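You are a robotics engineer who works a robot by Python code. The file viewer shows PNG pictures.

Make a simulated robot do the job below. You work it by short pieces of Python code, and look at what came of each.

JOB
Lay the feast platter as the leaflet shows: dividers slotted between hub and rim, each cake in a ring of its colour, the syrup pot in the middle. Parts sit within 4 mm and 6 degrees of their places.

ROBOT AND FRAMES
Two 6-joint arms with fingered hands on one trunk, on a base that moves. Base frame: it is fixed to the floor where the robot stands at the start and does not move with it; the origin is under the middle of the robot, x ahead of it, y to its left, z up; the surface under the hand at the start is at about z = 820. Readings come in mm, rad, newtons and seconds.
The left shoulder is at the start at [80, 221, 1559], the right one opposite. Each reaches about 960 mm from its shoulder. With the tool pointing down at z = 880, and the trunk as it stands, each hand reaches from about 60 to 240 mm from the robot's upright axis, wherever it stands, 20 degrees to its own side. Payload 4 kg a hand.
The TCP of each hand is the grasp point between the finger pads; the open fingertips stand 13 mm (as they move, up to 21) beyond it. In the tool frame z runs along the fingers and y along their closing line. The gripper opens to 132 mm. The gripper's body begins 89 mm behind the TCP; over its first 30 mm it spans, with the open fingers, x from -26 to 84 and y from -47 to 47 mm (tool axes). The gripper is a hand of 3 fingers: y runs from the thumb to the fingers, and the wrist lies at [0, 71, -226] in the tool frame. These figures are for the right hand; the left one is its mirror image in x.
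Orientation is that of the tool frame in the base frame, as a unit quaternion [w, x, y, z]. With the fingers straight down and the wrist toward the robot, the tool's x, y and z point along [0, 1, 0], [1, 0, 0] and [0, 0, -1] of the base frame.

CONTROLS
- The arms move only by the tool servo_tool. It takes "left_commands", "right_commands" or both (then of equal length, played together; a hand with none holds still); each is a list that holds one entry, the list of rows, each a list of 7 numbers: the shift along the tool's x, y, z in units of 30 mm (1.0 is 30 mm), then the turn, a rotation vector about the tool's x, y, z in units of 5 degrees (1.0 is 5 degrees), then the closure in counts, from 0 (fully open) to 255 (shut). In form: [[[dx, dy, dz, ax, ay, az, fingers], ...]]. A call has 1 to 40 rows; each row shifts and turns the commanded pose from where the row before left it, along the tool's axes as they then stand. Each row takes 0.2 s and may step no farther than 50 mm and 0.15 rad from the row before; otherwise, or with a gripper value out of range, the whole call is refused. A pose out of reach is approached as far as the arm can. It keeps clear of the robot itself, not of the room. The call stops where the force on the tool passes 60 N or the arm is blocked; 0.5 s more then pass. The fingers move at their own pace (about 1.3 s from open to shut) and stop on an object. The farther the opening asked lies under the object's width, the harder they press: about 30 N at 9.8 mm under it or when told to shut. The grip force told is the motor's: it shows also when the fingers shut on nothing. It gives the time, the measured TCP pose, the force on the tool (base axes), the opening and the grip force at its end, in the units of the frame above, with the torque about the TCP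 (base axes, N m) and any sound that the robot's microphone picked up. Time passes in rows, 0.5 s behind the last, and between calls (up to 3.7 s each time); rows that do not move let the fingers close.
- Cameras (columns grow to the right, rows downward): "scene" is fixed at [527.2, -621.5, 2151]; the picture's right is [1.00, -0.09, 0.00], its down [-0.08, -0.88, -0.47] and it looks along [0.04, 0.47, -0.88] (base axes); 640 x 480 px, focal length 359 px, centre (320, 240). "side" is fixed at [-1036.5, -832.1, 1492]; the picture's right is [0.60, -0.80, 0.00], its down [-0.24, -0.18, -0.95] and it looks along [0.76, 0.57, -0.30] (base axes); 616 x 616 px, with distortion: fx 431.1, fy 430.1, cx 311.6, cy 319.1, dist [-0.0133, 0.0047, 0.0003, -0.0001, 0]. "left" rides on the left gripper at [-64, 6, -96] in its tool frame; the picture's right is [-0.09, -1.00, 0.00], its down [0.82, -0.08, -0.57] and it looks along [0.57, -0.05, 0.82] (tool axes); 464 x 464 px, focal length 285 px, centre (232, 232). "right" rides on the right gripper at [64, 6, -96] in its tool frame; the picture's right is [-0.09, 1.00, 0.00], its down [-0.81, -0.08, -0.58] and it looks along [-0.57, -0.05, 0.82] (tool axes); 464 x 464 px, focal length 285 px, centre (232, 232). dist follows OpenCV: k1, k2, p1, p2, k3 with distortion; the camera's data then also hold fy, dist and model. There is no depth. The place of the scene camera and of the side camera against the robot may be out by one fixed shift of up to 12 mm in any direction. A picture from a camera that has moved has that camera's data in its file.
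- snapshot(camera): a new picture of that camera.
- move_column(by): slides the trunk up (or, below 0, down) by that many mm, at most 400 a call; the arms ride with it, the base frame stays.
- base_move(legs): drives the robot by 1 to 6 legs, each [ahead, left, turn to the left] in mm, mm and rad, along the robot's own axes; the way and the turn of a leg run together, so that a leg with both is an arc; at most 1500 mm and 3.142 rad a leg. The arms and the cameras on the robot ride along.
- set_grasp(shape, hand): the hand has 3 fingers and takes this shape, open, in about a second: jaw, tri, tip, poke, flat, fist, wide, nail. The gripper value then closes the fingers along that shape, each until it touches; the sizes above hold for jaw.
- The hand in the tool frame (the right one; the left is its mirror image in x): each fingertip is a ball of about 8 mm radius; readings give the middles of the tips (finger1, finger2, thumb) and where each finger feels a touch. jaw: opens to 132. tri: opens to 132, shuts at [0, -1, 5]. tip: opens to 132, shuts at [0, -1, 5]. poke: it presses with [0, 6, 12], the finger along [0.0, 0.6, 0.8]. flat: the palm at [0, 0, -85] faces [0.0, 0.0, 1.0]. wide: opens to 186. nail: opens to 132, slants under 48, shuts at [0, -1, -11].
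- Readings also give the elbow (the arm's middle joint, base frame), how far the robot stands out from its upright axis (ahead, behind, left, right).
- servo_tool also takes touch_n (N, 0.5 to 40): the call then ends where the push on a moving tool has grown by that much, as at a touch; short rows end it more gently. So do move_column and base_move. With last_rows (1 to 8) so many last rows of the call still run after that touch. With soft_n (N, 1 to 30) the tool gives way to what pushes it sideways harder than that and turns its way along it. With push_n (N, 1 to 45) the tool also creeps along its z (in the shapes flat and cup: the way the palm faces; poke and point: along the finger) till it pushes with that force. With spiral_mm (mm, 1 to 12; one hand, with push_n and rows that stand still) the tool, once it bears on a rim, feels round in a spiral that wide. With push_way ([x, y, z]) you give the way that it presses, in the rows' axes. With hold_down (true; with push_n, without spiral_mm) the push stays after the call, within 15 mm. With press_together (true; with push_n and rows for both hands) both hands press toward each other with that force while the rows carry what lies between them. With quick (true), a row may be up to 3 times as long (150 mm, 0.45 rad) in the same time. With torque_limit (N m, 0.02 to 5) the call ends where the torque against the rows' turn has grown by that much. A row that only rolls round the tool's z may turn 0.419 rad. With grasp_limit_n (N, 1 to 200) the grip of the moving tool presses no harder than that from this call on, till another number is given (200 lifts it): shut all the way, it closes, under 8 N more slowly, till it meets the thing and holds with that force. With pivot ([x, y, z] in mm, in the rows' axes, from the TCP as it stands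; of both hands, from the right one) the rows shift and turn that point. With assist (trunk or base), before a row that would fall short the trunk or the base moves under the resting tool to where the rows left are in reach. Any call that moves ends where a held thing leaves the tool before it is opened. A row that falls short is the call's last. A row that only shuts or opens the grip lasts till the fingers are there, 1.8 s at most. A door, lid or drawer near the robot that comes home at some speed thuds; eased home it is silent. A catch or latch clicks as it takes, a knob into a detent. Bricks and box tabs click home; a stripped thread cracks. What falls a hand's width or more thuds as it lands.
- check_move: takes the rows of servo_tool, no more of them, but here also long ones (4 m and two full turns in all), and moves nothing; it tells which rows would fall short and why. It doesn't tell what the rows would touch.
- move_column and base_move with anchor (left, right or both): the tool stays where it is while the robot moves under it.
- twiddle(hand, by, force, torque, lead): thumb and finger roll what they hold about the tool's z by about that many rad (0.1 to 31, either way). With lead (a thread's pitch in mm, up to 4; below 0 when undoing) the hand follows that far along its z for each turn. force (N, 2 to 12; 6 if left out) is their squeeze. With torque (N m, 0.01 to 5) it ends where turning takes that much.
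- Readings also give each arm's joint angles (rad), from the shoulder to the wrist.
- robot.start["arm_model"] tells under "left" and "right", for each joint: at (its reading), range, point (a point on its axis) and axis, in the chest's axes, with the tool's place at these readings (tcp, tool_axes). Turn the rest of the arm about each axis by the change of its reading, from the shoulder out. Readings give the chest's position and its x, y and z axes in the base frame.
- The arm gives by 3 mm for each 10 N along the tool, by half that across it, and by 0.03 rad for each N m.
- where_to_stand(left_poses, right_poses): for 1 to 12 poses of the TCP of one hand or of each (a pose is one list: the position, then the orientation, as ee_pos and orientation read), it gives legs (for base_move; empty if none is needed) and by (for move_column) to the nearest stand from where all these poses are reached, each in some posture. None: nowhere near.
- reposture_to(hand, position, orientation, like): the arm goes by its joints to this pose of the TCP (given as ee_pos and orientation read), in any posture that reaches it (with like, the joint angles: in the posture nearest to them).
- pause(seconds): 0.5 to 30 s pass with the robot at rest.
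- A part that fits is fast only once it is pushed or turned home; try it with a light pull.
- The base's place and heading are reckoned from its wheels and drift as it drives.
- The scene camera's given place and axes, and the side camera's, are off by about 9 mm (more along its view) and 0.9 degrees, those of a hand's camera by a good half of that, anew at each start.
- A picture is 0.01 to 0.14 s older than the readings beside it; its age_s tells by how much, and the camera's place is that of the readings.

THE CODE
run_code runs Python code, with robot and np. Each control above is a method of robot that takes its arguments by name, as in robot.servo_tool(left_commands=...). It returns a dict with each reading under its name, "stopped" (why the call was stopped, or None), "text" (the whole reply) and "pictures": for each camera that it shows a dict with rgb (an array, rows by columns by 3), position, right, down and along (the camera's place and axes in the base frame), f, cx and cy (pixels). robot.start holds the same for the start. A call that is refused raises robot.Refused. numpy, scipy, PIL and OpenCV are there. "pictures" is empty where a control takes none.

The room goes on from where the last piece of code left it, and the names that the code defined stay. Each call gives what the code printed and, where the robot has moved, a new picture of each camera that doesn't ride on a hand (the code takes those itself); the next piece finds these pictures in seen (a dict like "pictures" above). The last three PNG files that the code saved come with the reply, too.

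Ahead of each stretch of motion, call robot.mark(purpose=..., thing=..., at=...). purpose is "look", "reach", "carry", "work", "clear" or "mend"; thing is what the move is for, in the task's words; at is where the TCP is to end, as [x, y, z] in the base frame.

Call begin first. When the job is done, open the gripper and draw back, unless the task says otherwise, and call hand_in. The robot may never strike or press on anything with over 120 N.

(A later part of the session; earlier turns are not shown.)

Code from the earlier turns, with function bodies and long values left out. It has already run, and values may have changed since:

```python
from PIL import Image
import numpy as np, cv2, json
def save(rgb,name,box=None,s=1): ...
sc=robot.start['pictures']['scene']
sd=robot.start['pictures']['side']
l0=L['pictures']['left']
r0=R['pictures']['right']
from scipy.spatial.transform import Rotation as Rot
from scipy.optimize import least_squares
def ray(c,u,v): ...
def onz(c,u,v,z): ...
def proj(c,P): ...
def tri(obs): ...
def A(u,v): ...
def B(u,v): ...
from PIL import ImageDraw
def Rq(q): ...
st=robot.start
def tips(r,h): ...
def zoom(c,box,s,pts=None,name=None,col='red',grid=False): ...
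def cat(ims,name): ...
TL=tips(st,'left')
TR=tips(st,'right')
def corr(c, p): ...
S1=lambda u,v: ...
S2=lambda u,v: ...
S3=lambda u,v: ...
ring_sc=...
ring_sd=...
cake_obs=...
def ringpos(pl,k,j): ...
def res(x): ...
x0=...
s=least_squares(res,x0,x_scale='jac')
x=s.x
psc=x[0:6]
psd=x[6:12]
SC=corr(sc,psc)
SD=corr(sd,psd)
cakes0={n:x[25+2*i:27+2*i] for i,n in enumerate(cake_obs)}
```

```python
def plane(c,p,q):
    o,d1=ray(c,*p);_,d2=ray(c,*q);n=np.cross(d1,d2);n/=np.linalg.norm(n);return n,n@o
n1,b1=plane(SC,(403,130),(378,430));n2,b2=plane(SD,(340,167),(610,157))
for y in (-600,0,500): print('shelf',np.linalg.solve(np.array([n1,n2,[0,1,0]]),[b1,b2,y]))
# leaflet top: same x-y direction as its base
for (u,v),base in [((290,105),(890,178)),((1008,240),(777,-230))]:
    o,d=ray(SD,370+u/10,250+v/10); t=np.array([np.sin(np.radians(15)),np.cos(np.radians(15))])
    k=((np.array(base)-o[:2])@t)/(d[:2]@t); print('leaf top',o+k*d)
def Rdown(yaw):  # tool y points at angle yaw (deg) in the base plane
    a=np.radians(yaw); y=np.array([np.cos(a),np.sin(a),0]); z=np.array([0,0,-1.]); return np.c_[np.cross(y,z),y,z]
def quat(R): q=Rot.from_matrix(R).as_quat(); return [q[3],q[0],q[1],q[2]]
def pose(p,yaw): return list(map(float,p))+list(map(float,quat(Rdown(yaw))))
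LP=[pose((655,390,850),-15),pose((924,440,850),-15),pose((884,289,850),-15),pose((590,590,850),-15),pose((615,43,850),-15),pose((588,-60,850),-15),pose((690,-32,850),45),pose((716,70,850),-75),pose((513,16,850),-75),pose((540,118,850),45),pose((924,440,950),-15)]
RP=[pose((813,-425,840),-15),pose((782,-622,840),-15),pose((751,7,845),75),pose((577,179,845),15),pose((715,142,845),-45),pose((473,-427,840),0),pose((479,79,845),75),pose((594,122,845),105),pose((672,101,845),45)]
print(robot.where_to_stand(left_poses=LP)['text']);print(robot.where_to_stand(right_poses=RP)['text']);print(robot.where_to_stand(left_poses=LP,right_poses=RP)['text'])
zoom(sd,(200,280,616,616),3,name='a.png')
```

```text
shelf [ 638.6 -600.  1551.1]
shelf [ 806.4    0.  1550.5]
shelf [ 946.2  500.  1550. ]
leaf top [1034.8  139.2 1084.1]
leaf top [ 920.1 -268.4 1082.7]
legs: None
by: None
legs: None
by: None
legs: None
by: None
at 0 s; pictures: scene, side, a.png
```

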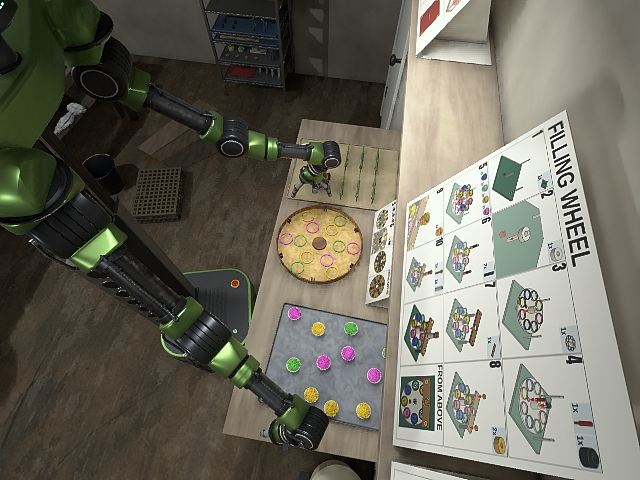

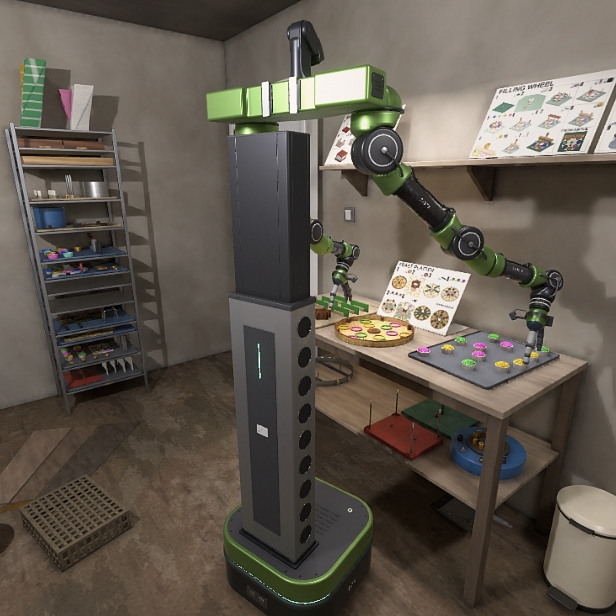

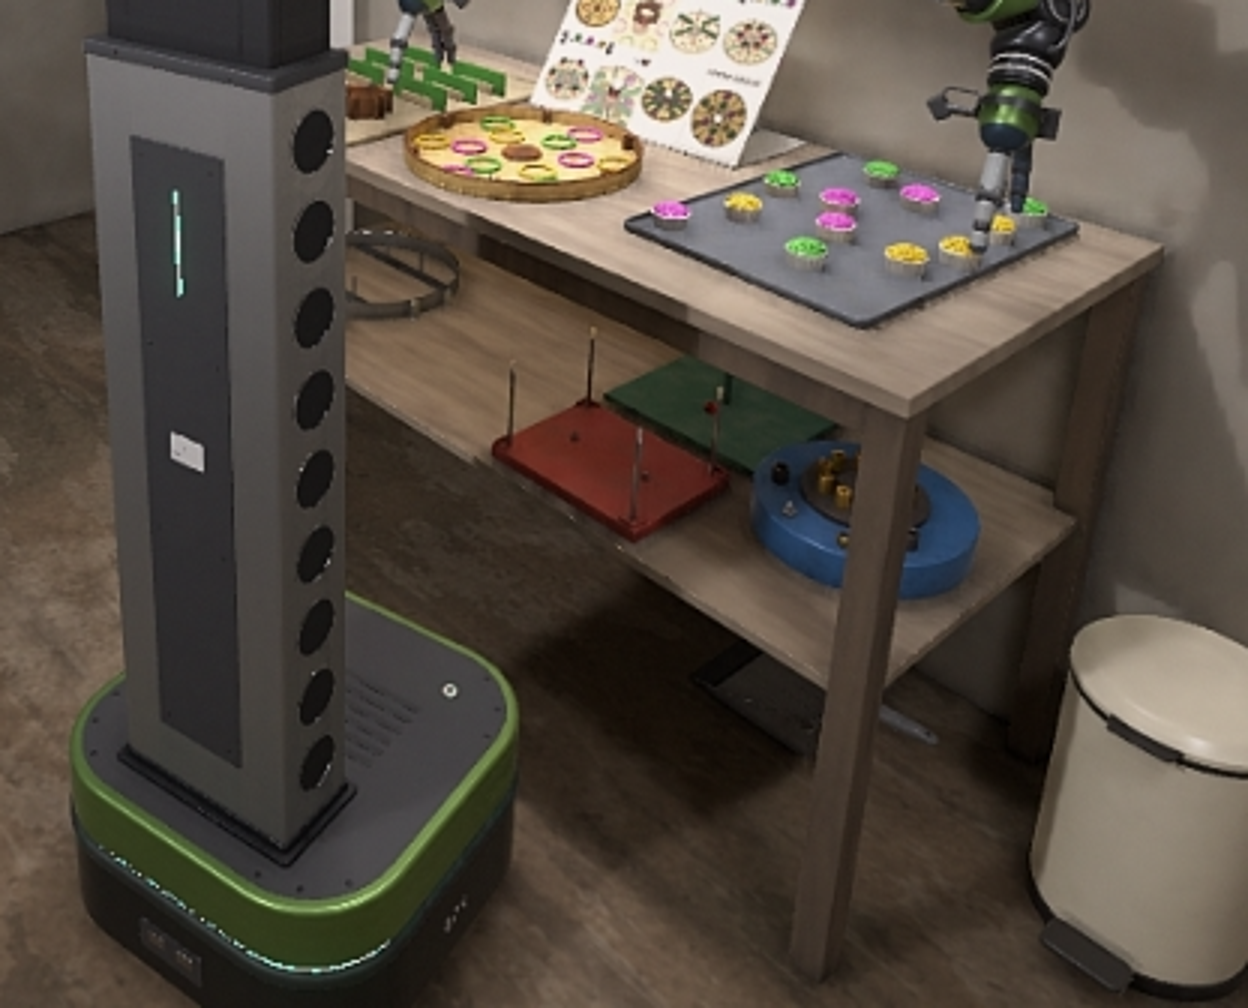

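```python
AM=st['arm_model']
JI=[0,1,3,4,5,6]
def rodr(a,t):
    K=np.array([[0,-a[2],a[1]],[a[2],0,-a[0]],[-a[1],a[0],0]]);return np.eye(3)+np.sin(t)*K+(1-np.cos(t))*K@K
MD={}
for h in ('left','right'):
    m=AM[h];ax=np.array(m['axis'])[JI];ax/=np.linalg.norm(ax,axis=1)[:,None]
    T=np.array(m['tool_axes']).T;U,_,Vt=np.linalg.svd(T)
    MD[h]=dict(at=np.array(m['at'])[JI],ax=ax,pt=np.array(m['point'])[JI],rg=np.array(m['range'])[JI],tcp=np.array(m['tcp']),T=U@Vt)
def fk(h,q,full=False):
    m=MD[h];R=np.eye(3);t=np.zeros(3);axs=[];pts=[]
    for i in range(6):
        axs.append(R@m['ax'][i]);pts.append(R@m['pt'][i]+t)
        Ri=rodr(m['ax'][i],q[i]-m['at'][i]);t=t+R@(m['pt'][i]-Ri@m['pt'][i]);R=R@Ri
    p=R@m['tcp']+t;Rt=R@m['T']
    return (p,Rt,np.array(axs),np.array(pts)) if full else (p,Rt)
def ik(h,p,R,q0,it=40):
    q=np.array(q0,float)
    for _ in range(it):
        pc,Rc,axs,pts=fk(h,q,True)
        e=np.r_[(p-pc)/300,Rot.from_matrix(R@Rc.T).as_rotvec()]
        if np.linalg.norm(e)<1e-4: break
        J=np.vstack([np.cross(axs,pc-pts).T/300,axs.T])
        dq=J.T@np.linalg.solve(J@J.T+1e-4*np.eye(6),e); n=np.abs(dq).max()
        q+=dq*min(1,.4/n)
    return q,np.linalg.norm(e)
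def chest(r): return np.array(r['chest position']),np.array(r['chest axes']).T
def jq(r,h): return np.array(r[h+'_joint angles'])[JI]
for h in ('left','right'):
    cp,cR=chest(st);p,R=fk(h,jq(st,h));print(cp+cR@p,st[h+'_ee_pos'])
# analytic: all solutions with elbow up
def ik_all(h,p,R):
    m=MD[h];w=m['T'].T@(m['pt'][4]-m['tcp']);W=p+R@w
    sh=m['pt'][1];d=W-sh;r=np.hypot(d[0],d[1]);D=np.linalg.norm(d)
    L1=np.linalg.norm(m['pt'][2]-sh);L2=np.linalg.norm(m['pt'][4]-m['pt'][2])
    if D>L1+L2-2: return [],D
    az=np.arctan2(d[1],d[0]);out=[]
    q1=az if h=='left' else -az
    e=np.arccos((D*D-L1*L1-L2*L2)/(2*L1*L2));dep=np.arctan2(-d[2],r)
    al=np.arctan2(L2*np.sin(e),L1+L2*np.cos(e))
    return (q1,dep,al,e,D),D
for h in ('left','right'):
    p,R=fk(h,jq(st,h));print(ik_all(h,p,R),jq(st,h).round(3).tolist(),MD[h]['T'].T@(MD[h]['pt'][4]-MD[h]['tcp']))
```

```text
[598.4 220.5 943.4] [600.4, 220.6, 942.3]
[ 444.2 -628.4  940.9] [446.9, -630.0, 941.2]
((np.float64(-0.0006878249569636964), np.float64(0.5808186947582695), np.float64(0.20484727065832908), np.float64(0.4295909919213121), np.float64(704.5024657302346)), np.float64(704.5024657302346)) [0.0, 0.681, 0.641, 0.0, -2.018, 0.0] [  -0.    70.8 -225.6]
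((np.float64(0.7530451547025891), np.float64(0.5782281807326802), np.float64(0.15041142922133596), np.float64(0.3153286171996613), np.float64(712.0271307749075)), np.float64(712.0271307749075)) [0.754, 0.738, 0.527, -0.466, -1.789, -0.731] [   0.1   70.7 -225.6]
at 0 s; pictures: none, as the robot has not moved
```

```python
for h in MD:
    m=MD[h];p0,R0,axs,pts=fk(h,np.zeros(6),True);m['z']=(p0,R0,axs,pts)
    m['w']=m['T'].T@(m['pt'][4]-m['tcp'])
    print(h,axs.round(2).tolist(),pts)
def ikA(h,p,R):
    m=MD[h];p0,R0,axs,pts=m['z'];W=p+R@m['w'];sh=pts[1];d=W-sh;D=np.linalg.norm(d)
    u=pts[2]-sh;f=pts[4]-pts[2];L1=np.linalg.norm(u);L2=np.linalg.norm(f)
    if D>=L1+L2-1 or D<200: return [],D
    az=np.arctan2(d[1],d[0]);q1=az*np.sign(axs[0][2])
    e=np.arccos((D*D-L1*L1-L2*L2)/(2*L1*L2));el=np.arctan2(d[2],np.hypot(d[0],d[1]))
    al=np.arctan2(L2*np.sin(e),L1+L2*np.cos(e));eu0=np.arctan2(u[2],u[0]);ef0=np.arctan2(f[2],f[0])
    q2=el-al-eu0;q3=e-(ef0-eu0)
    R3=rodr(axs[0],q1)@rodr(axs[1],q2)@rodr(axs[2],q3);M=R3.T@R@R0.T
    z=axs[3];y=axs[4]-z*(axs[4]@z);y/=np.linalg.norm(y);Bm=np.c_[np.cross(y,z),y,z];s7=np.sign(axs[5]@z)
    a,b,c=Rot.from_matrix(Bm.T@M@Bm).as_euler('ZYZ');wr=lambda t:(t+np.pi)%(2*np.pi)-np.pi
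    return [np.array([q1,q2,q3,wr(a+np.pi),-b,s7*wr(c+np.pi)]),np.array([q1,q2,q3,a,b,s7*c])],D
def marg(h,q): rg=MD[h]['rg'];return np.minimum(q-rg[:,0],rg[:,1]-q).min()
for h in MD:
    p,R=fk(h,jq(st,h));print([q.round(3).tolist() for q in ikA(h,p,R)[0]])
def yawmap(h,P,zc,base=(0,0,0),Rf=Rdown):
    c,s_=np.cos(base[2]),np.sin(base[2]);Rb=np.array([[c,-s_,0],[s_,c,0],[0,0,1]]);cp=np.array([base[0],base[1],zc])+Rb@[5.9,-2.2,0]
    o=''
    for yaw in range(-180,180,15):
        qs,D=ikA(h,Rb.T@(np.array(P)-cp),Rb.T@Rf(yaw));k=[marg(h,q)>0.02 and q[2]>.3 for q in qs]
        o+='.' if not qs or not any(k) else ('B' if all(k) else ('n' if k[0] else 'p'))
        if yaw%90==75:o+=' '
    return o
for zc in (1557,1450,1350,1250):
    print('chest',zc,'yaw -180.. | -90.. | 0.. | 90..')
    for h,PP in (('left',LP),('right',RP)):
        for P in PP: print(h,np.array(P[:3]),yawmap(h,P[:3],zc),'|',yawmap(h,P[:3],zc,(100,0,0)))
```

```text
left [[-0.0, 0.0, 1.0], [-0.0, -1.0, 0.0], [-0.0, -1.0, 0.0], [-0.0, 0.0, 1.0], [-0.0, -1.0, 0.0], [-0.0, 0.0, 1.0]] [[  74.7  222.8  103.7]
 [  75.   222.6    0.1]
 [ 114.2  222.2 -374.8]
 [  76.6  222.1 -484.3]
 [  77.3  221.8 -716.9]
 [  77.6  221.7 -786.9]]
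right [[0.0, -0.0, -1.0], [0.0, -1.0, 0.0], [0.0, -1.0, 0.0], [0.0, -0.0, -1.0], [0.0, -1.0, 0.0], [0.0, -0.0, -1.0]] [[  74.7 -218.9  104.2]
 [  75.  -219.     0.6]
 [ 114.2 -219.5 -374.3]
 [  76.5 -219.7 -483.8]
 [  77.3 -219.9 -716.3]
 [  77.6 -220.  -786.3]]
[[-0.001, 0.681, 0.641, 0.0, -2.018, 0.001], [-0.001, 0.681, 0.641, -3.141, 2.018, -3.141]]
[[0.753, 0.738, 0.527, -0.465, -1.789, -0.73], [0.753, 0.738, 0.527, 2.676, 1.789, 2.412]]
chest 1557 yaw -180.. | -90.. | 0.. | 90..
left [655. 390. 850.] B.B... ...... ...... ......  | B.nBBB BBB... ...... BBBBBB 
left [924. 440. 850.] ...... ...... ...... ......  | ...... ...... ...... ...... 
left [884. 289. 850.] ...... ...... ...... ......  | ...... ...... ...... ...... 
left [590. 590. 850.] ...... ...... ...... ......  | BBn.BB BB.... ...... ....BB 
left [615.  43. 850.] BBBB.. ...... ...... .BBBn.  | BBBBBB BBBn.. nBBBBB BBBBnn 
left [588. -60. 850.] BB.... ...... ...... .BBB.B  | BBBBBB ...... ..BBBB BBBn.B 
left [690. -32. 850.] ...... ...... ...... ......  | BBB... ...... ...... .BBB.n 
left [716.  70. 850.] ...... ...... ...... ......  | BBBB.. ...... ...... .BBBB. 
left [513.  16. 850.] BBBBBB BB.... .BBBBB BBBB.n  | BBBBBB BBnnnn BBBBBB BBBn.B 
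left [540. 118. 850.] nBBBBB BBBB.. .nBBBB BBBBB.  | BBBBBB BBBn.. .BBBBB BBBBn. 
left [924. 440. 950.] ...... ...... ...... ......  | ...... ...... ...... ...... 
right [ 813. -425.  840.] ...... ...... ...... ......  | ...... ...... ...... ...... 
right [ 782. -622.  840.] ...... ...... ...... ......  | ...... ...... ...... ...... 
right [751.   7. 845.] ...... ...... ...... ......  | ...... ...... ...... ...... 
right [577. 179. 845.] ...... ...... ...... ......  | BBB.BB B..... ...... ...... 
right [715. 142. 845.] ...... ...... ...... ......  | ...... ...... ...... ...... 
right [ 473. -427.  840.] BBBBBB BBBnnn nBBBBB BBBB.n  | BBBBBB BBnnnn BBBBBB BBBnnB 
right [479.  79. 845.] BBnnBB BBBB.. ...... .BBBBB  | BBB.BB BBBBBB BBnnnn BBBBBB 
right [594. 122. 845.] ...... ...... ...... ......  | BBnnBB BBB... ...... ....BB 
right [672. 101. 845.] ...... ...... ...... ......  | BB.BB. ...... ...... ...... 
chest 1450 yaw -180.. | -90.. | 0.. | 90..
left [655. 390. 850.] n.nBBB BB.... ...... .BBBBB  | n.nBBB BBBBB. .....B BBBBBB 
left [924. 440. 850.] ...... ...... ...... ......  | ...... ...... ...... ...... 
left [884. 289. 850.] ...... ...... ...... ......  | ...... ...... ...... ...... 
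left [590. 590. 850.] BBnnBB BB.... ...... ....BB  | BBn.nB BBBBBB B....B BBBBBB 
left [615.  43. 850.] nBBBBB BB.... ..BBBB BBBBn.  | BBBBBB B..... ...BBB BBBBnn 
left [588. -60. 850.] BBBBBB ...... ...BBB BBBn.n  | BBBBBB B..... ..BBBB BBBn.n 
left [690. -32. 850.] BB.... ...... ...... ..BBnn  | BBBBBB B..... ..BBBB BBBn.n 
left [716.  70. 850.] nBB... ...... ...... ..BBB.  | nBBBBB BBB... ..BBBB BBBBn. 
left [513.  16. 850.] BBBBBB B..... ...BBB BBBn.n  | BBBBBB ...... ...BBB BBBn.n 
left [540. 118. 850.] nBBBBB BB.... ....BB BBBBn.  | nBBBBB B..... ....BB BBBBn. 
left [924. 440. 950.] ...... ...... ...... ......  | ...... ...... ...... ...... 
right [ 813. -425.  840.] ...... ...... ...... ......  | BB.... ...... ...... ...Bn. 
right [ 782. -622.  840.] ...... ...... ...... ......  | ...... ...... ...... ...... 
right [751.   7. 845.] ...... ...... ...... ......  | BnnBBB BB.... ...... ..BBBB 
right [577. 179. 845.] BBnnBB B..... ...... .....B  | BBn.nB BBBBBB ...... .BBBBB 
right [715. 142. 845.] ...... ...... ...... ......  | BB.nBB B..... ...... .....B 
right [ 473. -427.  840.] BBBBBB B..... ...BBB BBBn.n  | BBBBBB ...... ...BBB BBBn.B 
right [479.  79. 845.] BBnnBB BBBBBB ...... BBBBBB  | BBn.nB BBBBB. ...... ..BBBB 
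right [594. 122. 845.] BB.nBB BB.... ...... ...BBB  | BBn.BB BBBBBB BnnnnB BBBBBB 
right [672. 101. 845.] .n.B.. ...... ...... ......  | Bn.nBB BBBB.. ...... ..BBBB 
chest 1350 yaw -180.. | -90.. | 0.. | 90..
left [655. 390. 850.] n.nBBB BBBB.. .....B BBBBBB  | n.nBBB BBB... ...... .BBBBB 
left [924. 440. 850.] ...... ...... ...... ......  | ...... ...... ...... ...... 
left [884. 289. 850.] ...... ...... ...... ......  | .nBB.. ...... ...... ...BBB 
left [590. 590. 850.] Bn.nBB BBBBB. ...... .BBBBB  | BBn.nB BBBBB. ...... ..BBBB 
left [615.  43. 850.] nBBBBB B..... ....BB BBBBn.  | nBBBB. ...... .....B BBBB.. 
left [588. -60. 850.] BBBBBB ...... ...BBB BBBn.n  | BBBBB. ...... ....BB BBBn.n 
left [690. -32. 850.] BBBBB. ...... .....B BBBBnn  | BBBBBB ...... ...BBB BBBn.n 
left [716.  70. 850.] nBBBBB ...... .....B BBBBn.  | nBBBBB B..... ....BB BBBBn. 
left [513.  16. 850.] BBBBB. ...... ....BB BBBn.n  | BBBB.. ...... ....BB BBBn.n 
left [540. 118. 850.] nBBBBB ...... .....B BBBBn.  | nBBBB. ...... .....B BBBBn. 
left [924. 440. 950.] ...... ...... ...... ......  | ...... ...... ...... ...... 
right [ 813. -425.  840.] ...... ...... ...... ......  | nBBBB. ...... ...... BBBBn. 
right [ 782. -622.  840.] ...... ...... ...... ......  | ...... ...... ...... ..Bn.B 
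right [751.   7. 845.] n.nBB. ...... ...... .....B  | n.nBBB BBBBB. .....B BBBBBB 
right [577. 179. 845.] BBn.nB BBBB.. ...... ..BBBB  | BBn.nB BBBBB. ...... ..BBBB 
right [715. 142. 845.] .n.n.. ...... ...... ......  | Bn.nBB BBBB.. ...... ..BBBB 
right [ 473. -427.  840.] BBBBB. ...... ....BB BBBn.n  | BBBB.. ...... ....BB BBBn.n 
right [479.  79. 845.] Bn..BB BBBB.. ...... ..BBBB  | BBn.nB BBBB.. ...... ...BBB 
right [594. 122. 845.] Bn.nBB BBBBB. ...... BBBBBB  | BBn.nB BBBB.. ...... ..BBBB 
right [672. 101. 845.] Bn.nBB BB.... ...... ...BBB  | Bn.nBB BBBBB. ...... .BBBBB 
chest 1250 yaw -180.. | -90.. | 0.. | 90..
left [655. 390. 850.] n.nBBB BB.... ...... .BBBBB  | n.nBBB B..... ...... ..BBBB 
left [924. 440. 850.] ...... ...... ...... ......  | ...... ...... ...... ...... 
left [884. 289. 850.] ...... ...... ...... ......  | .nBBBB ...... ...... .BBBBn 
left [590. 590. 850.] Bn.nBB BBBB.. ...... ..BBBB  | BBn.nB BBB... ...... ...BBB 
left [615.  43. 850.] nBBBB. ...... .....B BBBBn.  | nBBB.. ...... ...... BBBn.. 
left [588. -60. 850.] BBBBB. ...... ....BB BBBn.n  | BBBB.. ...... .....B BBBn.n 
left [690. -32. 850.] nBBBBB B..... ...BBB BBBn..  | BBBBB. ...... .....B BBBn.n 
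left [716.  70. 850.] nBBBBB BB.... ...BBB BBBBn.  | nBBBB. ...... ...... BBBBn. 
left [513.  16. 850.] BBBB.. ...... ...... BBBn.n  | BBB... ...... ...... BBBn.n 
left [540. 118. 850.] nBBBB. ...... ...... .BBBn.  | nBBB.. ...... ...... .BBBn. 
left [924. 440. 950.] ...... ...... ...... ......  | n.nB.. ...... ...... .....B 
right [ 813. -425.  840.] n..... ...... ...... ....n.  | nBBBBB B..... ....BB BBBBn. 
right [ 782. -622.  840.] ...... ...... ...... ......  | BBB... ...... ...... BBBn.n 
right [751.   7. 845.] n.nBBB B..... ...... ...BBB  | n..nBB BBB... ...... .BBBBB 
right [577. 179. 845.] Bnn.nB BBBBB. ...... ..BBBB  | BBn.nB BBBB.. ...... ...BBB 
right [715. 142. 845.] Bn.nBB ...... ...... .....B  | Bn.nBB BBBBB. ...... .BBBBB 
right [ 473. -427.  840.] BBBB.. ...... ...... BBBn.n  | BBB... ...... ...... BBBn.n 
right [479.  79. 845.] Bn..nB BB.... ...... ....BB  | BBn.nB BB.... ...... .....B 
right [594. 122. 845.] Bn.nBB BBBB.. ...... ..BBBB  | BBn.nB BBB... ...... ...BBB 
right [672. 101. 845.] Bn.nBB BBBB.. ...... .BBBBB  | Bn.nBB BBB... ...... ..BBBB
at 0 s; pictures: none, as the robot has not moved
```

```python
Z=lambda u,v:(200+u/3,280+v/3)
tu=np.array([np.cos(np.radians(-15)),np.sin(np.radians(-15)),0]);tv=np.array([-tu[1],tu[0],0])
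def onpl(c,p,n,b): o,d=ray(c,*p);return o+d*(b-n@o)/(n@d)
for uu in (376,400,420):
    print('low shelf',uu,onpl(SD,Z(828,690),tu,uu),onpl(SD,Z(480,462),tu,uu))
print('leg foot',onz(SD,*Z(822,980),0),'bin',onz(SD,*Z(1100,990),0))
for z in (200,250,300):
    print(z,'base corners',onz(SD,*Z(512,700),z),onz(SD,*Z(310,900),z),onz(SD,*Z(75,730),z),'col',onz(SD,*Z(288,850),z),onz(SD,*Z(345,790),z))
im=zoom(sd,(180,380,460,616),4);d=ImageDraw.Draw(im)
for z,col in ((0,'red'),(200,'yellow'),(300,'cyan')):
    p=proj(SD,[[-290,-250,z],[290,-250,z],[290,250,z],[-290,250,z],[-290,-250,z]]);d.line([((u-180)*4,(v-380)*4) for u,v in p],fill=col)
im.save('a.png')
im=zoom(sc,(120,230,320,430),5);d=ImageDraw.Draw(im)
for z,col in ((0,'red'),(200,'yellow'),(300,'cyan')):
    p=proj(SC,[[-290,-250,z],[290,-250,z],[290,250,z],[-290,250,z],[-290,-250,z]]);d.line([((u-120)*5,(v-230)*5) for u,v in p],fill=col)
im.save('b.png')
```

```text
low shelf 376 [ 235.9 -572.2  434.3] [379.  -38.2 448.3]
low shelf 400 [ 262.3 -566.8  412.4] [408.3 -21.6 426.7]
low shelf 420 [ 284.2 -562.2  394.2] [432.7  -7.8 408.7]
leg foot [ 260.1 -608.1    0. ] bin [ 446.5 -882.4   -0. ]
200 base corners [ 245.8 -176.7  200. ] [-158.9 -146.4  200. ] [-143.1  256.   200. ] col [-121.6  -84.7  200. ] [-10.7 -86.1 200. ]
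250 base corners [ 196.3 -202.4  250. ] [-192.7 -173.2  250. ] [-177.5  213.5  250. ] col [-156.9 -113.9  250. ] [ -50.3 -115.2  250. ]
300 base corners [ 146.7 -228.   300. ] [-226.5 -200.   300. ] [-211.9  171.   300. ] col [-192.1 -143.1  300. ] [ -89.9 -144.4  300. ]
at 0 s; pictures: a.png, b.png
```

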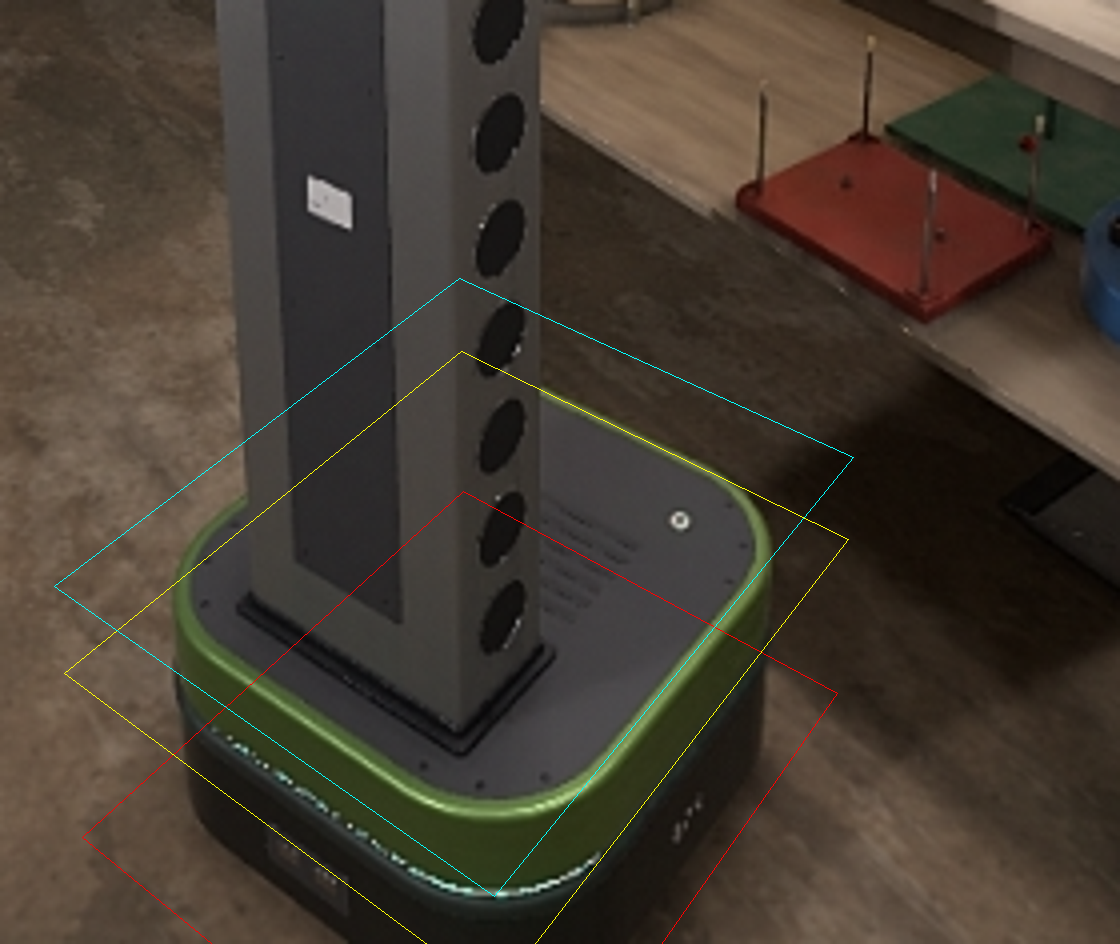

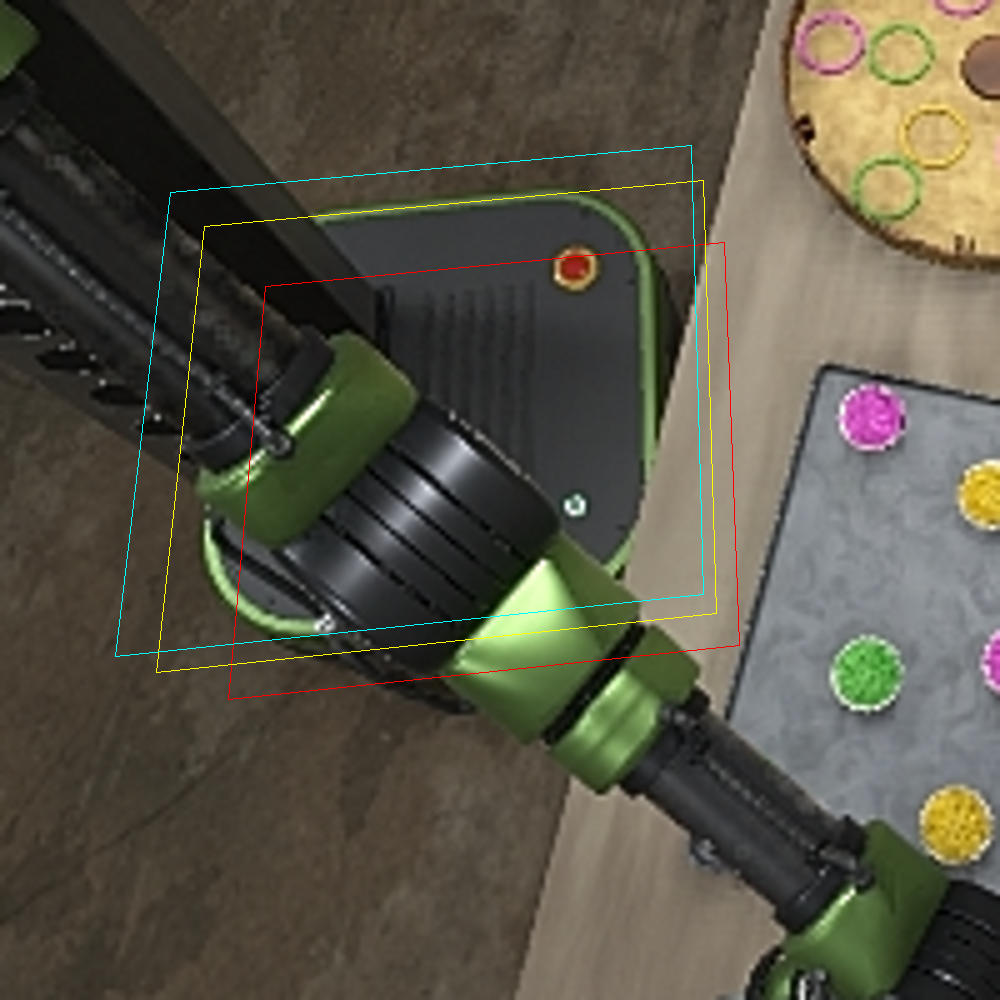

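```python
def T2B(u,v,z=0): return u*tu+v*tv+np.array([0,0,z])
def B2T(P): return np.array([P[0]*tu[0]+P[1]*tu[1],P[0]*tv[0]+P[1]*tv[1]])
def solve_at(h,P,R,base,zc):
    c,s_=np.cos(base[2]),np.sin(base[2]);Rb=np.array([[c,-s_,0],[s_,c,0],[0,0,1]]);cp=np.array([base[0],base[1],zc])+Rb@[3.1,-2.9,0]
    qs,D=ikA(h,Rb.T@(np.array(P)-cp),Rb.T@R)
    return (qs[0] if qs else None),D
def mg(h,P,yaw,base,zc,dz=(0,55)):
    o=9
    for d in dz:
        q,D=solve_at(h,np.array(P)+[0,0,d],Rdown(yaw),base,zc)
        o=min(o,-1 if q is None else min(marg(h,q),q[2]-.35))
    return o
picks=[T2B(u,v,852) for u in (640,710,780) for v in (508,664)]
PC=np.array([614.7,42.8,0])
def dirv(a): return np.array([np.cos(np.radians(a)),np.sin(np.radians(a)),0])
for bu,bv,zc in [(250,180,1580),(280,180,1580),(280,220,1580),(220,180,1560),(250,220,1560),(280,150,1580)]:
    b=T2B(bu,bv);base=(b[0],b[1],np.radians(-15));print('--',bu,bv,zc,b)
    print(' picks y-15',[round(mg('left',P,-15,base,zc),2).item() if mg('left',P,-15,base,zc)!=-1 else -1 for P in picks],' y165',[float(round(mg('left',P,165,base,zc),2)) for P in picks])
    print(' places',[(a,[(y,float(round(mg('left',PC+105*dirv(a)+[0,0,860],y,base,zc),2))) for y in ((a+90+180)%360-180,(a-90+180)%360-180)]) for a in range(15,360,60)])
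    print(' inner',[(a,[(y,float(round(mg('right',PC+82*dirv(a)+[0,0,850],y,base,zc),2))) for y in ((a+180)%360-180,(a)%360-180)]) for a in range(-15,300,60)])
print('dustpan',B2T(onz(SD,*Z(697,678),0)),B2T(onz(SD,*Z(800,755),0)))
```

```text
-- 250 180 1580 [288.1 109.2   0. ]
 picks y-15 [-0.12, 0.04, -0.07, -1, -1, -1]  y165 [0.44, 0.88, 0.32, 0.77, 0.25, 0.51]
 places [(15, [(105, 0.81), (-75, -0.04)]), (75, [(165, 0.52), (-15, -0.16)]), (135, [(-135, 0.21), (45, 0.46)]), (195, [(-75, -0.18), (105, -0.04)]), (255, [(-15, 0.05), (165, 0.84)]), (315, [(45, 0.48), (-135, 0.36)])]
 inner [(-15, [(-15, 0.03), (165, 0.8)]), (45, [(45, -0.01), (-135, 0.25)]), (105, [(105, 0.17), (-75, 0.69)]), (165, [(165, 0.69), (-15, 0.05)]), (225, [(-135, 0.56), (45, -0.12)]), (285, [(-75, 0.39), (105, 0.39)])]
-- 280 180 1580 [317.  101.4   0. ]
 picks y-15 [-0.13, 0.03, -0.1, 0.07, -0.01, -1]  y165 [0.51, 0.93, 0.37, 0.81, 0.28, 0.64]
 places [(15, [(105, 0.79), (-75, -0.07)]), (75, [(165, 0.62), (-15, -0.15)]), (135, [(-135, 0.16), (45, 0.52)]), (195, [(-75, -0.19), (105, -0.07)]), (255, [(-15, 0.06), (165, 0.76)]), (315, [(45, 0.49), (-135, 0.31)])]
 inner [(-15, [(-15, 0.01), (165, 0.85)]), (45, [(45, -0.05), (-135, 0.17)]), (105, [(105, 0.13), (-75, 0.73)]), (165, [(165, 0.59), (-15, 0.09)]), (225, [(-135, 0.46), (45, -0.13)]), (285, [(-75, 0.41), (105, 0.35)])]
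-- 280 220 1580 [327.4 140.    0. ]
 picks y-15 [-0.15, -0.02, -0.12, 0.01, -0.03, -1]  y165 [0.31, 0.87, 0.2, 0.72, 0.13, 0.62]
 places [(15, [(105, 0.66), (-75, -0.09)]), (75, [(165, 0.68), (-15, -0.12)]), (135, [(-135, 0.1), (45, 0.61)]), (195, [(-75, -0.18), (105, 0.03)]), (255, [(-15, 0.12), (165, 0.72)]), (315, [(45, 0.55), (-135, 0.3)])]
 inner [(-15, [(-15, -0.03), (165, 0.76)]), (45, [(45, -0.08), (-135, 0.28)]), (105, [(105, 0.14), (-75, 0.68)]), (165, [(165, 0.64), (-15, 0.05)]), (225, [(-135, 0.6), (45, -0.11)]), (285, [(-75, 0.33), (105, 0.41)])]
-- 220 180 1560 [259.1 116.9   0. ]
 picks y-15 [-0.17, -0.01, -0.1, -1, -1, -1]  y165 [0.36, 0.79, 0.27, 0.69, 0.21, 0.48]
 places [(15, [(105, 0.8), (-75, -0.07)]), (75, [(165, 0.41), (-15, -0.22)]), (135, [(-135, 0.22), (45, 0.37)]), (195, [(-75, -0.23), (105, 0.09)]), (255, [(-15, -0.0), (165, 0.83)]), (315, [(45, 0.43), (-135, 0.35)])]
 inner [(-15, [(-15, -0.01), (165, 0.71)]), (45, [(45, -0.04), (-135, 0.3)]), (105, [(105, 0.16), (-75, 0.61)]), (165, [(165, 0.79), (-15, -0.02)]), (225, [(-135, 0.59), (45, -0.17)]), (285, [(-75, 0.33), (105, 0.38)])]
-- 250 220 1560 [298.4 147.8   0. ]
 picks y-15 [-0.2, -0.08, -0.16, -0.02, -0.05, -1]  y165 [0.23, 0.76, 0.15, 0.64, 0.1, 0.56]
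 places [(15, [(105, 0.66), (-75, -0.11)]), (75, [(165, 0.66), (-15, -0.19)]), (135, [(-135, 0.11), (45, 0.5)]), (195, [(-75, -0.23), (105, -0.12)]), (255, [(-15, 0.06), (165, 0.76)]), (315, [(45, 0.49), (-135, 0.3)])]
 inner [(-15, [(-15, -0.08), (165, 0.67)]), (45, [(45, -0.12), (-135, 0.34)]), (105, [(105, 0.13), (-75, 0.59)]), (165, [(165, 0.69), (-15, -0.04)]), (225, [(-135, 0.63), (45, -0.15)]), (285, [(-75, 0.27), (105, 0.4)])]
-- 280 150 1580 [309.3  72.4   0. ]
 picks y-15 [-0.11, 0.07, -0.08, -0.01, 0.02, -1]  y165 [0.63, 0.9, 0.48, 0.78, 0.38, 0.54]
 places [(15, [(105, 0.84), (-75, -0.06)]), (75, [(165, 0.44), (-15, -0.17)]), (135, [(-135, 0.21), (45, 0.43)]), (195, [(-75, -0.19), (105, -0.1)]), (255, [(-15, 0.02), (165, 0.81)]), (315, [(45, 0.44), (-135, 0.33)])]
 inner [(-15, [(-15, 0.05), (165, 0.91)]), (45, [(45, -0.01), (-135, 0.09)]), (105, [(105, 0.13), (-75, 0.77)]), (165, [(165, 0.55), (-15, 0.12)]), (225, [(-135, 0.29), (45, -0.14)]), (285, [(-75, 0.46), (105, 0.31)])]
dustpan [ 713.1 -106.6] [ 701.1 -299.9]
at 0 s; pictures: none, as the robot has not moved
```

```python
zoom(l0,(100,230,260,440),5,name='a.png')
zoom(l0,(120,0,464,160),3.5,name='b.png')
```

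```text
at 0 s; pictures: a.png, b.png
```

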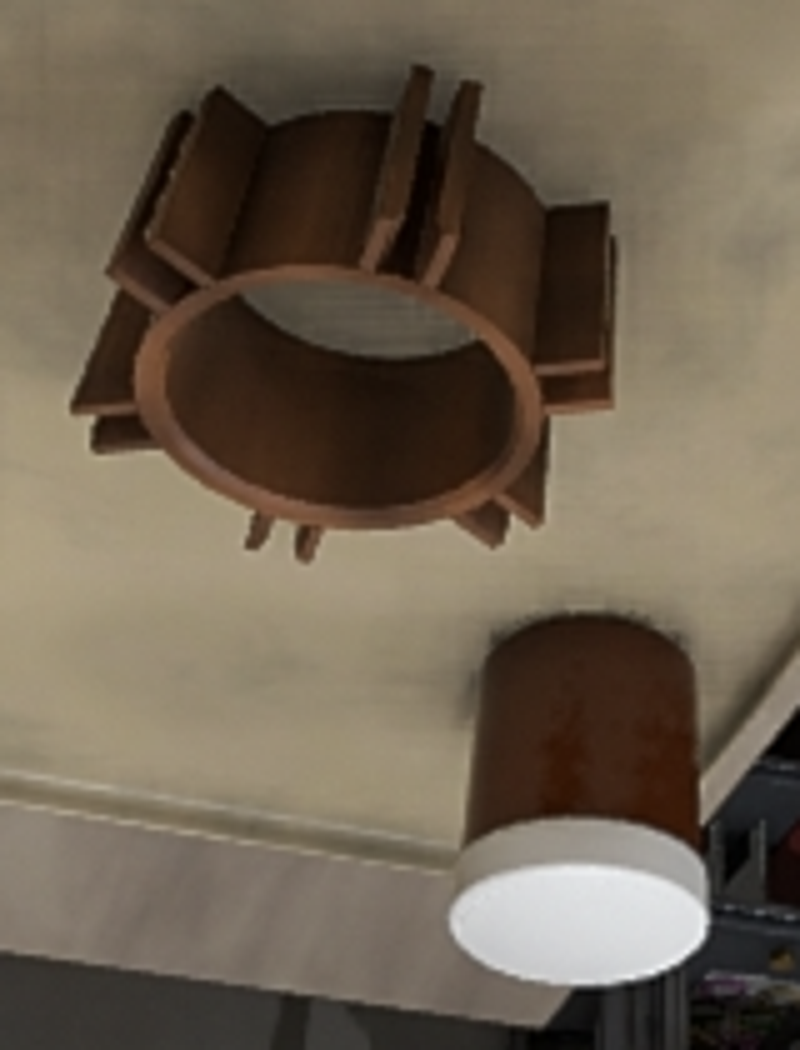

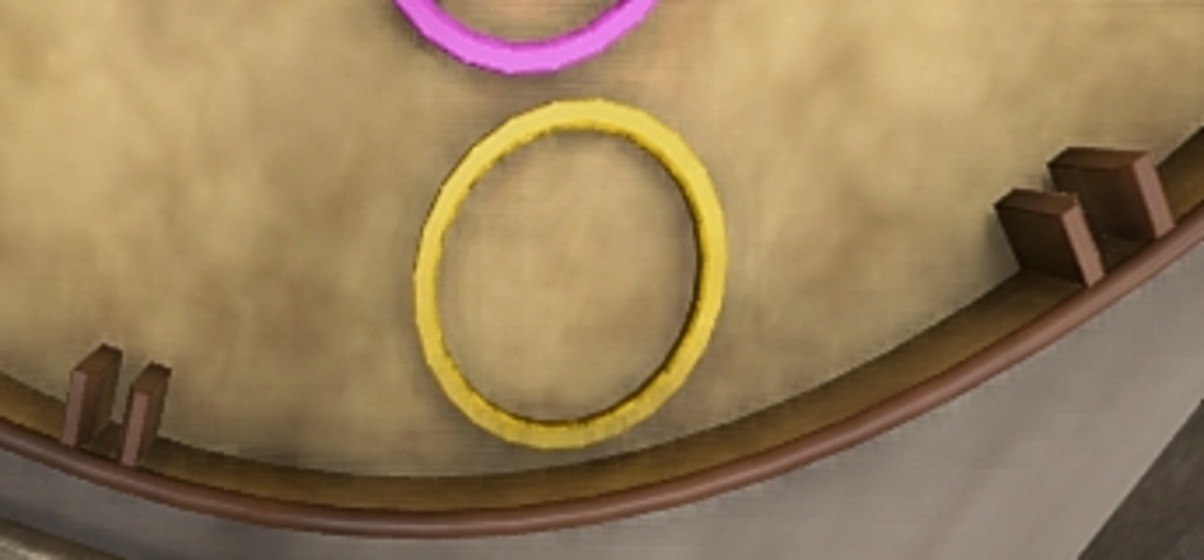

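```python
pL=x[19:25].copy();L0=corr(l0,pL)
H5=lambda u,v:(100+u/5,230+v/5)
def above(c,p,Pb):
    o,d=ray(c,*p);t=((Pb[:2]-o[:2])@d[:2])/(d[:2]@d[:2]);return o+t*d
for b,t in [((413,66),(378,220)),((433,68),(403,222)),((461,81),(440,233)),((482,84),(461,235)),((218,87),(148,235)),((608,202),(604,368))]:
    Pb=onz(L0,*H5(*b),824);print(Pb,above(L0,H5(*t),Pb))
def circ(P):
    P=np.array(P)[:,:2];Am=np.c_[2*P,np.ones(len(P))];s=np.linalg.lstsq(Am,(P**2).sum(1),rcond=None)[0];return s[:2],np.sqrt(s[2]+s[0]**2+s[1]**2)
zt=867
print('outer',circ([onz(L0,*H5(*p),zt) for p in [(135,375),(541,410),(320,265),(370,527),(195,288),(490,318),(490,500),(205,482)]]))
print('inner',circ([onz(L0,*H5(*p),zt) for p in [(166,375),(516,410),(320,279),(370,510),(215,305),(470,325),(470,488),(225,470)]]))
for p in [(378,220),(403,222),(440,233),(461,235),(148,235),(108,270),(604,368),(612,408),(72,408),(92,450),(248,548),(310,562),(497,547),(540,526)]: print(p,onz(L0,*H5(*p),zt))
print('pot base',onz(L0,*H5(590,615),824),'lid',[circ([onz(L0,*H5(*p),z) for p in [(449,915),(709,928),(580,862),(580,985)]]) for z in (870,880,890)])
R5=lambda u,v:(120+u/3.5,v/3.5)
for b,t in [((1000,203),(1055,203)),((103,345),(72,372)),((150,365),(130,392))]:
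    pass
print('ring',circ([onz(L0,*R5(*p),834) for p in [(415,290),(726,255),(585,98),(555,448)]]),circ([onz(L0,*R5(*p),834) for p in [(440,285),(705,258),(583,128),(557,425)]]))
```

```text
[643.3 323.8 824. ] [643.  323.8 865.7]
[639.5 323.9 824. ] [638.9 324.  865.6]
[634.2 326.5 824. ] [632.9 326.7 864.8]
[630.2 326.9 824. ] [629.4 326.9 864.6]
[680.5 332.4 824. ] [681.7 332.  864.7]
[604.1 354.9 824. ] [603.4 354.9 867. ]
outer (array([650.4, 369.9]), np.float64(36.739349159606306))
inner (array([649.8, 369. ]), np.float64(31.883530827847355))
(378, 220) [642.8 322.5 867. ]
(403, 222) [638.7 322.6 867. ]
(440, 233) [632.7 324.5 867. ]
(461, 235) [629.2 324.6 867. ]
(148, 235) [680.7 329.6 867. ]
(108, 270) [688.4 338.5 867. ]
(604, 368) [603.4 354.9 867. ]
(612, 408) [601.2 365.6 867. ]
(72, 408) [699.5 375.3 867. ]
(92, 450) [697.5 387.2 867. ]
(248, 548) [670.5 415.4 867. ]
(310, 562) [658.4 418.9 867. ]
(497, 547) [620.9 410.1 867. ]
(540, 526) [612.7 402.4 867. ]
pot base [598.2 501.5 824. ] lid [(array([594.6, 571.2]), np.float64(35.37940421329302)), (array([595.6, 546.5]), np.float64(33.26746590352976)), (array([596.6, 521.7]), np.float64(31.155527593751362))]
ring (array([577.5, 180.1]), np.float64(28.163567823908288)) (array([577.1, 179.9]), np.float64(23.979429081246067))
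at 0 s; pictures: none, as the robot has not moved
```

```python
import itertools
def sh_solve(h,P,yaw,sh,zc):
    # shoulder at table coords sh; heading -15
    b=T2B(sh[0]-78,sh[1]-(220 if h=='left' else -222));return solve_at(h,P,Rdown(yaw),(b[0],b[1],np.radians(-15)),zc)
def mside(h,P,yaw,sh,zc,dz=(0,65)):
    o=9;sg=set()
    for d in dz:
        q,D=sh_solve(h,np.array(P)+[0,0,d],yaw,sh,zc)
        if q is None: return -1,0
        o=min(o,marg(h,q),q[2]-.4);sg.add(np.sign(q[5]))
    return (o,sg.pop()) if len(sg)==1 else (-1,0)
slots=list(range(15,360,60))
out=[]
for us in (270,300,330,360,390):
  for vs in range(520,760,20):
    for zc in (1400,1450,1500,1550):
        sh=(us,vs);pk=[mside('left',P,165,sh,zc) for P in picks]
        if min(p[0] for p in pk)<0: continue
        pl_={sg:[max([m for m,s_ in [mside('left',PC+105*dirv(a)+[0,0,860],a+e,sh,zc) for e in (90,-90)] if s_==sg]+[-1]) for a in slots] for sg in (1,-1)}
        best=max((min(min(pk[i][0],pl_[pk[i][1]][p[i]]) for i in range(6)),p) for p in itertools.permutations(range(6)))
        out.append((round(float(best[0]),2),us,vs,zc,best[1],[int(p[1]) for p in pk]))
out.sort(reverse=True)
for o in out[:12]:print(o)
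```

```text
(0.14, 390, 580, 1550, (4, 5, 3, 2, 1, 0), [-1, 1, -1, 1, -1, 1])
(0.12, 360, 580, 1550, (4, 5, 3, 2, 1, 0), [-1, 1, -1, 1, -1, 1])
(0.11, 390, 580, 1500, (4, 5, 3, 2, 1, 0), [-1, 1, -1, 1, -1, 1])
(0.1, 390, 600, 1550, (4, 5, 3, 2, 1, 0), [-1, 1, -1, 1, -1, 1])
(0.1, 330, 580, 1550, (4, 5, 3, 2, 1, 0), [-1, 1, -1, 1, -1, 1])
(0.09, 390, 580, 1450, (4, 5, 3, 2, 1, 0), [-1, 1, -1, 1, -1, 1])
(0.09, 360, 600, 1550, (4, 5, 3, 2, 1, 0), [-1, 1, -1, 1, -1, 1])
(0.09, 360, 580, 1500, (5, 4, 3, 2, 1, 0), [-1, 1, -1, 1, -1, 1])
(0.08, 390, 600, 1500, (5, 4, 3, 2, 1, 0), [-1, 1, -1, 1, -1, 1])
(0.07, 390, 560, 1550, (5, 4, 3, 2, 1, 0), [-1, 1, -1, 1, -1, 1])
(0.07, 360, 600, 1500, (4, 5, 3, 2, 1, 0), [-1, 1, -1, 1, -1, 1])
(0.07, 360, 580, 1450, (4, 5, 3, 2, 1, 0), [-1, 1, -1, 1, -1, 1])
at 0 s; pictures: none, as the robot has not moved
```

```python
out=[]
for us in (240,280,320,360,400):
  for vs in range(100,700,30):
    for zc in (1400,1460,1520,1580):
        sh=(us,vs)
        def best(P,yaws,dz): 
            r=[(*mside('left',P,y,sh,zc,dz),y) for y in yaws];r=[t for t in r if t[1]==sgp]
            return max(r) if r else (-1,0,0)
        sgp=np.sign(sh_solve('left',picks[0],120,(330,400),1500)[0][5])
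        pk=[best(P,(165,-15),(0,30)) for P in picks]
        pl_=[best(PC+105*dirv(a)+[0,0,862],(a+90,a-90),(0,48)) for a in slots]
        m=sorted(t[0] for t in pl_)
        out.append((round(float(min(m[0],min(t[0] for t in pk))),2),us,vs,zc,[round(float(t[0]),2) for t in pk],[(round(float(t[0]),2),t[2]) for t in pl_]))
out.sort(reverse=True)
for o in out[:14]:print(o)
```

```text
(-0.03, 400, 280, 1580, [0.93, 0.68, 0.86, 0.52, 0.73, 0.25], [(0.76, 105), (0.24, 165), (0.18, 45), (0.13, 105), (-0.03, 345), (0.31, 405)])
(-0.08, 400, 550, 1580, [-0.08, 0.72, -0.08, 0.51, -0.02, 0.38], [(0.23, 105), (0.03, -15), (0.79, 45), (-0.06, 285), (0.04, 345), (0.54, 405)])
(-0.09, 360, 520, 1580, [-0.09, 0.7, -0.05, 0.54, 0.04, 0.43], [(0.41, 105), (-0.03, -15), (0.75, 45), (-0.09, 285), (0.11, 345), (0.5, 405)])
(-0.1, 400, 520, 1580, [-0.09, 0.77, -0.08, 0.63, -0.02, 0.49], [(0.32, 105), (0.0, -15), (0.77, 45), (-0.1, 285), (0.27, 345), (0.65, 405)])
(-0.1, 280, 460, 1580, [0.11, 0.7, 0.06, 0.61, 0.04, 0.39], [(0.71, 105), (-0.1, -15), (0.52, 45), (-0.01, 105), (0.01, 345), (0.3, 405)])
(-0.11, 320, 490, 1580, [-0.03, 0.7, -0.05, 0.57, -0.07, 0.49], [(0.57, 105), (-0.07, -15), (0.63, 45), (-0.11, 285), (0.1, 345), (0.43, 405)])
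(-0.12, 280, 430, 1580, [0.26, 0.78, 0.18, 0.64, 0.15, 0.28], [(0.78, 105), (-0.12, -15), (0.46, 45), (0.07, 105), (0.13, 345), (0.41, 405)])
(-0.13, 400, 490, 1580, [0.04, 0.82, -0.02, 0.72, -0.05, 0.59], [(0.42, 105), (-0.03, -15), (0.72, 45), (-0.13, 285), (0.22, 345), (0.66, 405)])
(-0.13, 360, 490, 1580, [0.0, 0.8, -0.04, 0.64, -0.06, 0.53], [(0.5, 105), (-0.06, -15), (0.71, 45), (-0.13, 285), (0.21, 345), (0.6, 405)])
(-0.13, 320, 430, 1580, [0.32, 0.85, 0.22, 0.74, 0.16, 0.51], [(0.74, 105), (-0.13, -15), (0.52, 45), (-0.1, 105), (0.11, 345), (0.54, 405)])
(-0.14, 320, 460, 1580, [0.16, 0.78, 0.09, 0.66, 0.05, 0.58], [(0.66, 105), (-0.1, -15), (0.58, 45), (-0.14, 285), (0.16, 345), (0.53, 405)])
(-0.14, 280, 400, 1580, [0.39, 0.79, 0.3, 0.56, 0.25, 0.13], [(0.86, 105), (-0.14, -15), (0.4, 45), (0.18, 105), (0.08, 345), (0.49, 405)])
(-0.15, 400, 460, 1580, [0.31, 0.88, 0.17, 0.8, 0.1, 0.67], [(0.53, 105), (-0.06, -15), (0.67, 45), (-0.15, 285), (0.17, 345), (0.62, 405)])
(-0.15, 400, 310, 1580, [0.87, 0.74, 0.79, 0.64, 0.66, 0.42], [(0.76, 105), (-0.15, -15), (0.3, 45), (-0.15, 285), (0.0, 345), (0.37, 405)])
at 0 s; pictures: none, as the robot has not moved
```

```python
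def sol2(h,P,R,sh,zc):
    b=T2B(sh[0]-78,sh[1]-(220 if h=='left' else -222));base=(b[0],b[1],np.radians(-15))
    c,s_=np.cos(base[2]),np.sin(base[2]);Rb=np.array([[c,-s_,0],[s_,c,0],[0,0,1]]);cp=np.array([base[0],base[1],zc])+Rb@[3.1,-2.9,0]
    return ikA(h,Rb.T@(np.array(P)-cp),Rb.T@R)[0],cp,Rb
def m2(h,P,yaw,sh,zc,cfg,sg,dz):
    o=9
    for d in dz:
        qs,_,_=sol2(h,np.array(P)+[0,0,d],Rdown(yaw),sh,zc)
        if not qs or np.sign(qs[0][5])!=sg: return -1
        o=min(o,marg(h,qs[cfg]),qs[0][2]-.4)
    return float(o)
out=[]
for us in (220,250,280,310):
  for vs in range(360,480,15):
    for zc in (1400,1440,1480,1520,1560):
        sh=(us,vs)
        pk=[m2('left',P,165,sh,zc,0,sgp,(0,80)) for P in picks]
        pl_=[m2('left',PC+105*dirv(a)+[0,0,862],y,sh,zc,cf,sgp*(1-2*cf),(0,60)) for a,y,cf in [(15,105,0),(75,165,1),(135,45,0),(195,105,0),(255,165,1),(315,45,0)]]
        out.append((round(min(pk+pl_),2),us,vs,zc,np.round(pk,2).tolist(),np.round(pl_,2).tolist()))
out.sort(reverse=True)
for o in out[:10]:print(o)
_,us,vs,zc=out[0][:4]
qa,cp,Rb=sol2('left',picks[0]+[0,0,90],Rdown(165),(us,vs),zc);qb,_,_=sol2('left',PC+105*dirv(75)+[0,0,950],Rdown(165),(us,vs),zc)
print(np.round(qa[0],2).tolist(),np.round(qb[1],2).tolist())
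for t in np.linspace(0,1,7):
    p,R=fk('left',qa[0]*(1-t)+qb[1]*t);print(cp+Rb@p,np.degrees(np.arccos(-R[2,2])).round())
```

```text
(0.08, 280, 420, 1560, [0.23, 0.68, 0.16, 0.59, 0.12, 0.4], [0.75, 0.08, 0.37, 0.09, 0.32, 0.45])
(0.07, 250, 435, 1560, [0.14, 0.6, 0.1, 0.52, 0.07, 0.24], [0.74, 0.08, 0.36, 0.14, 0.31, 0.34])
(0.05, 310, 390, 1560, [0.39, 0.79, 0.29, 0.68, 0.23, 0.46], [0.81, 0.05, 0.35, 0.07, 0.32, 0.4])
(0.05, 280, 420, 1520, [0.2, 0.62, 0.14, 0.53, 0.1, 0.47], [0.69, 0.05, 0.28, 0.07, 0.3, 0.35])
(0.05, 250, 435, 1520, [0.12, 0.55, 0.08, 0.47, 0.05, 0.42], [0.68, 0.05, 0.27, 0.12, 0.29, 0.39])
(0.05, 250, 420, 1560, [0.2, 0.63, 0.14, 0.56, 0.11, 0.17], [0.78, 0.05, 0.33, 0.18, 0.3, 0.39])
(0.04, 280, 435, 1560, [0.17, 0.65, 0.11, 0.55, 0.08, 0.45], [0.71, 0.11, 0.4, 0.04, 0.33, 0.47])
(0.04, 280, 420, 1480, [0.17, 0.57, 0.12, 0.48, 0.08, 0.43], [0.63, 0.04, 0.19, 0.05, 0.28, 0.26])
(0.04, 280, 405, 1560, [0.29, 0.71, 0.21, 0.62, 0.17, 0.34], [0.79, 0.04, 0.34, 0.14, 0.31, 0.42])
(0.03, 280, 435, 1520, [0.15, 0.59, 0.09, 0.5, 0.06, 0.44], [0.65, 0.09, 0.31, 0.03, 0.3, 0.38])
[0.3, -0.21, 1.84, 0.23, -0.97, 2.78] [-0.46, -0.33, 1.96, 2.8, 1.01, 0.55]
[749.6 324.2 941.9] 0.0
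[812.5 228.  994.3] 25.0
[ 846.2  173.5 1061.1] 45.0
[ 854.3  165.2 1093.8] 54.0
[ 831.1  172.1 1067. ] 46.0
[ 761.1  164.2 1002.5] 26.0
[642.1 144.4 950. ] 0.0
at 0 s; pictures: none, as the robot has not moved
```

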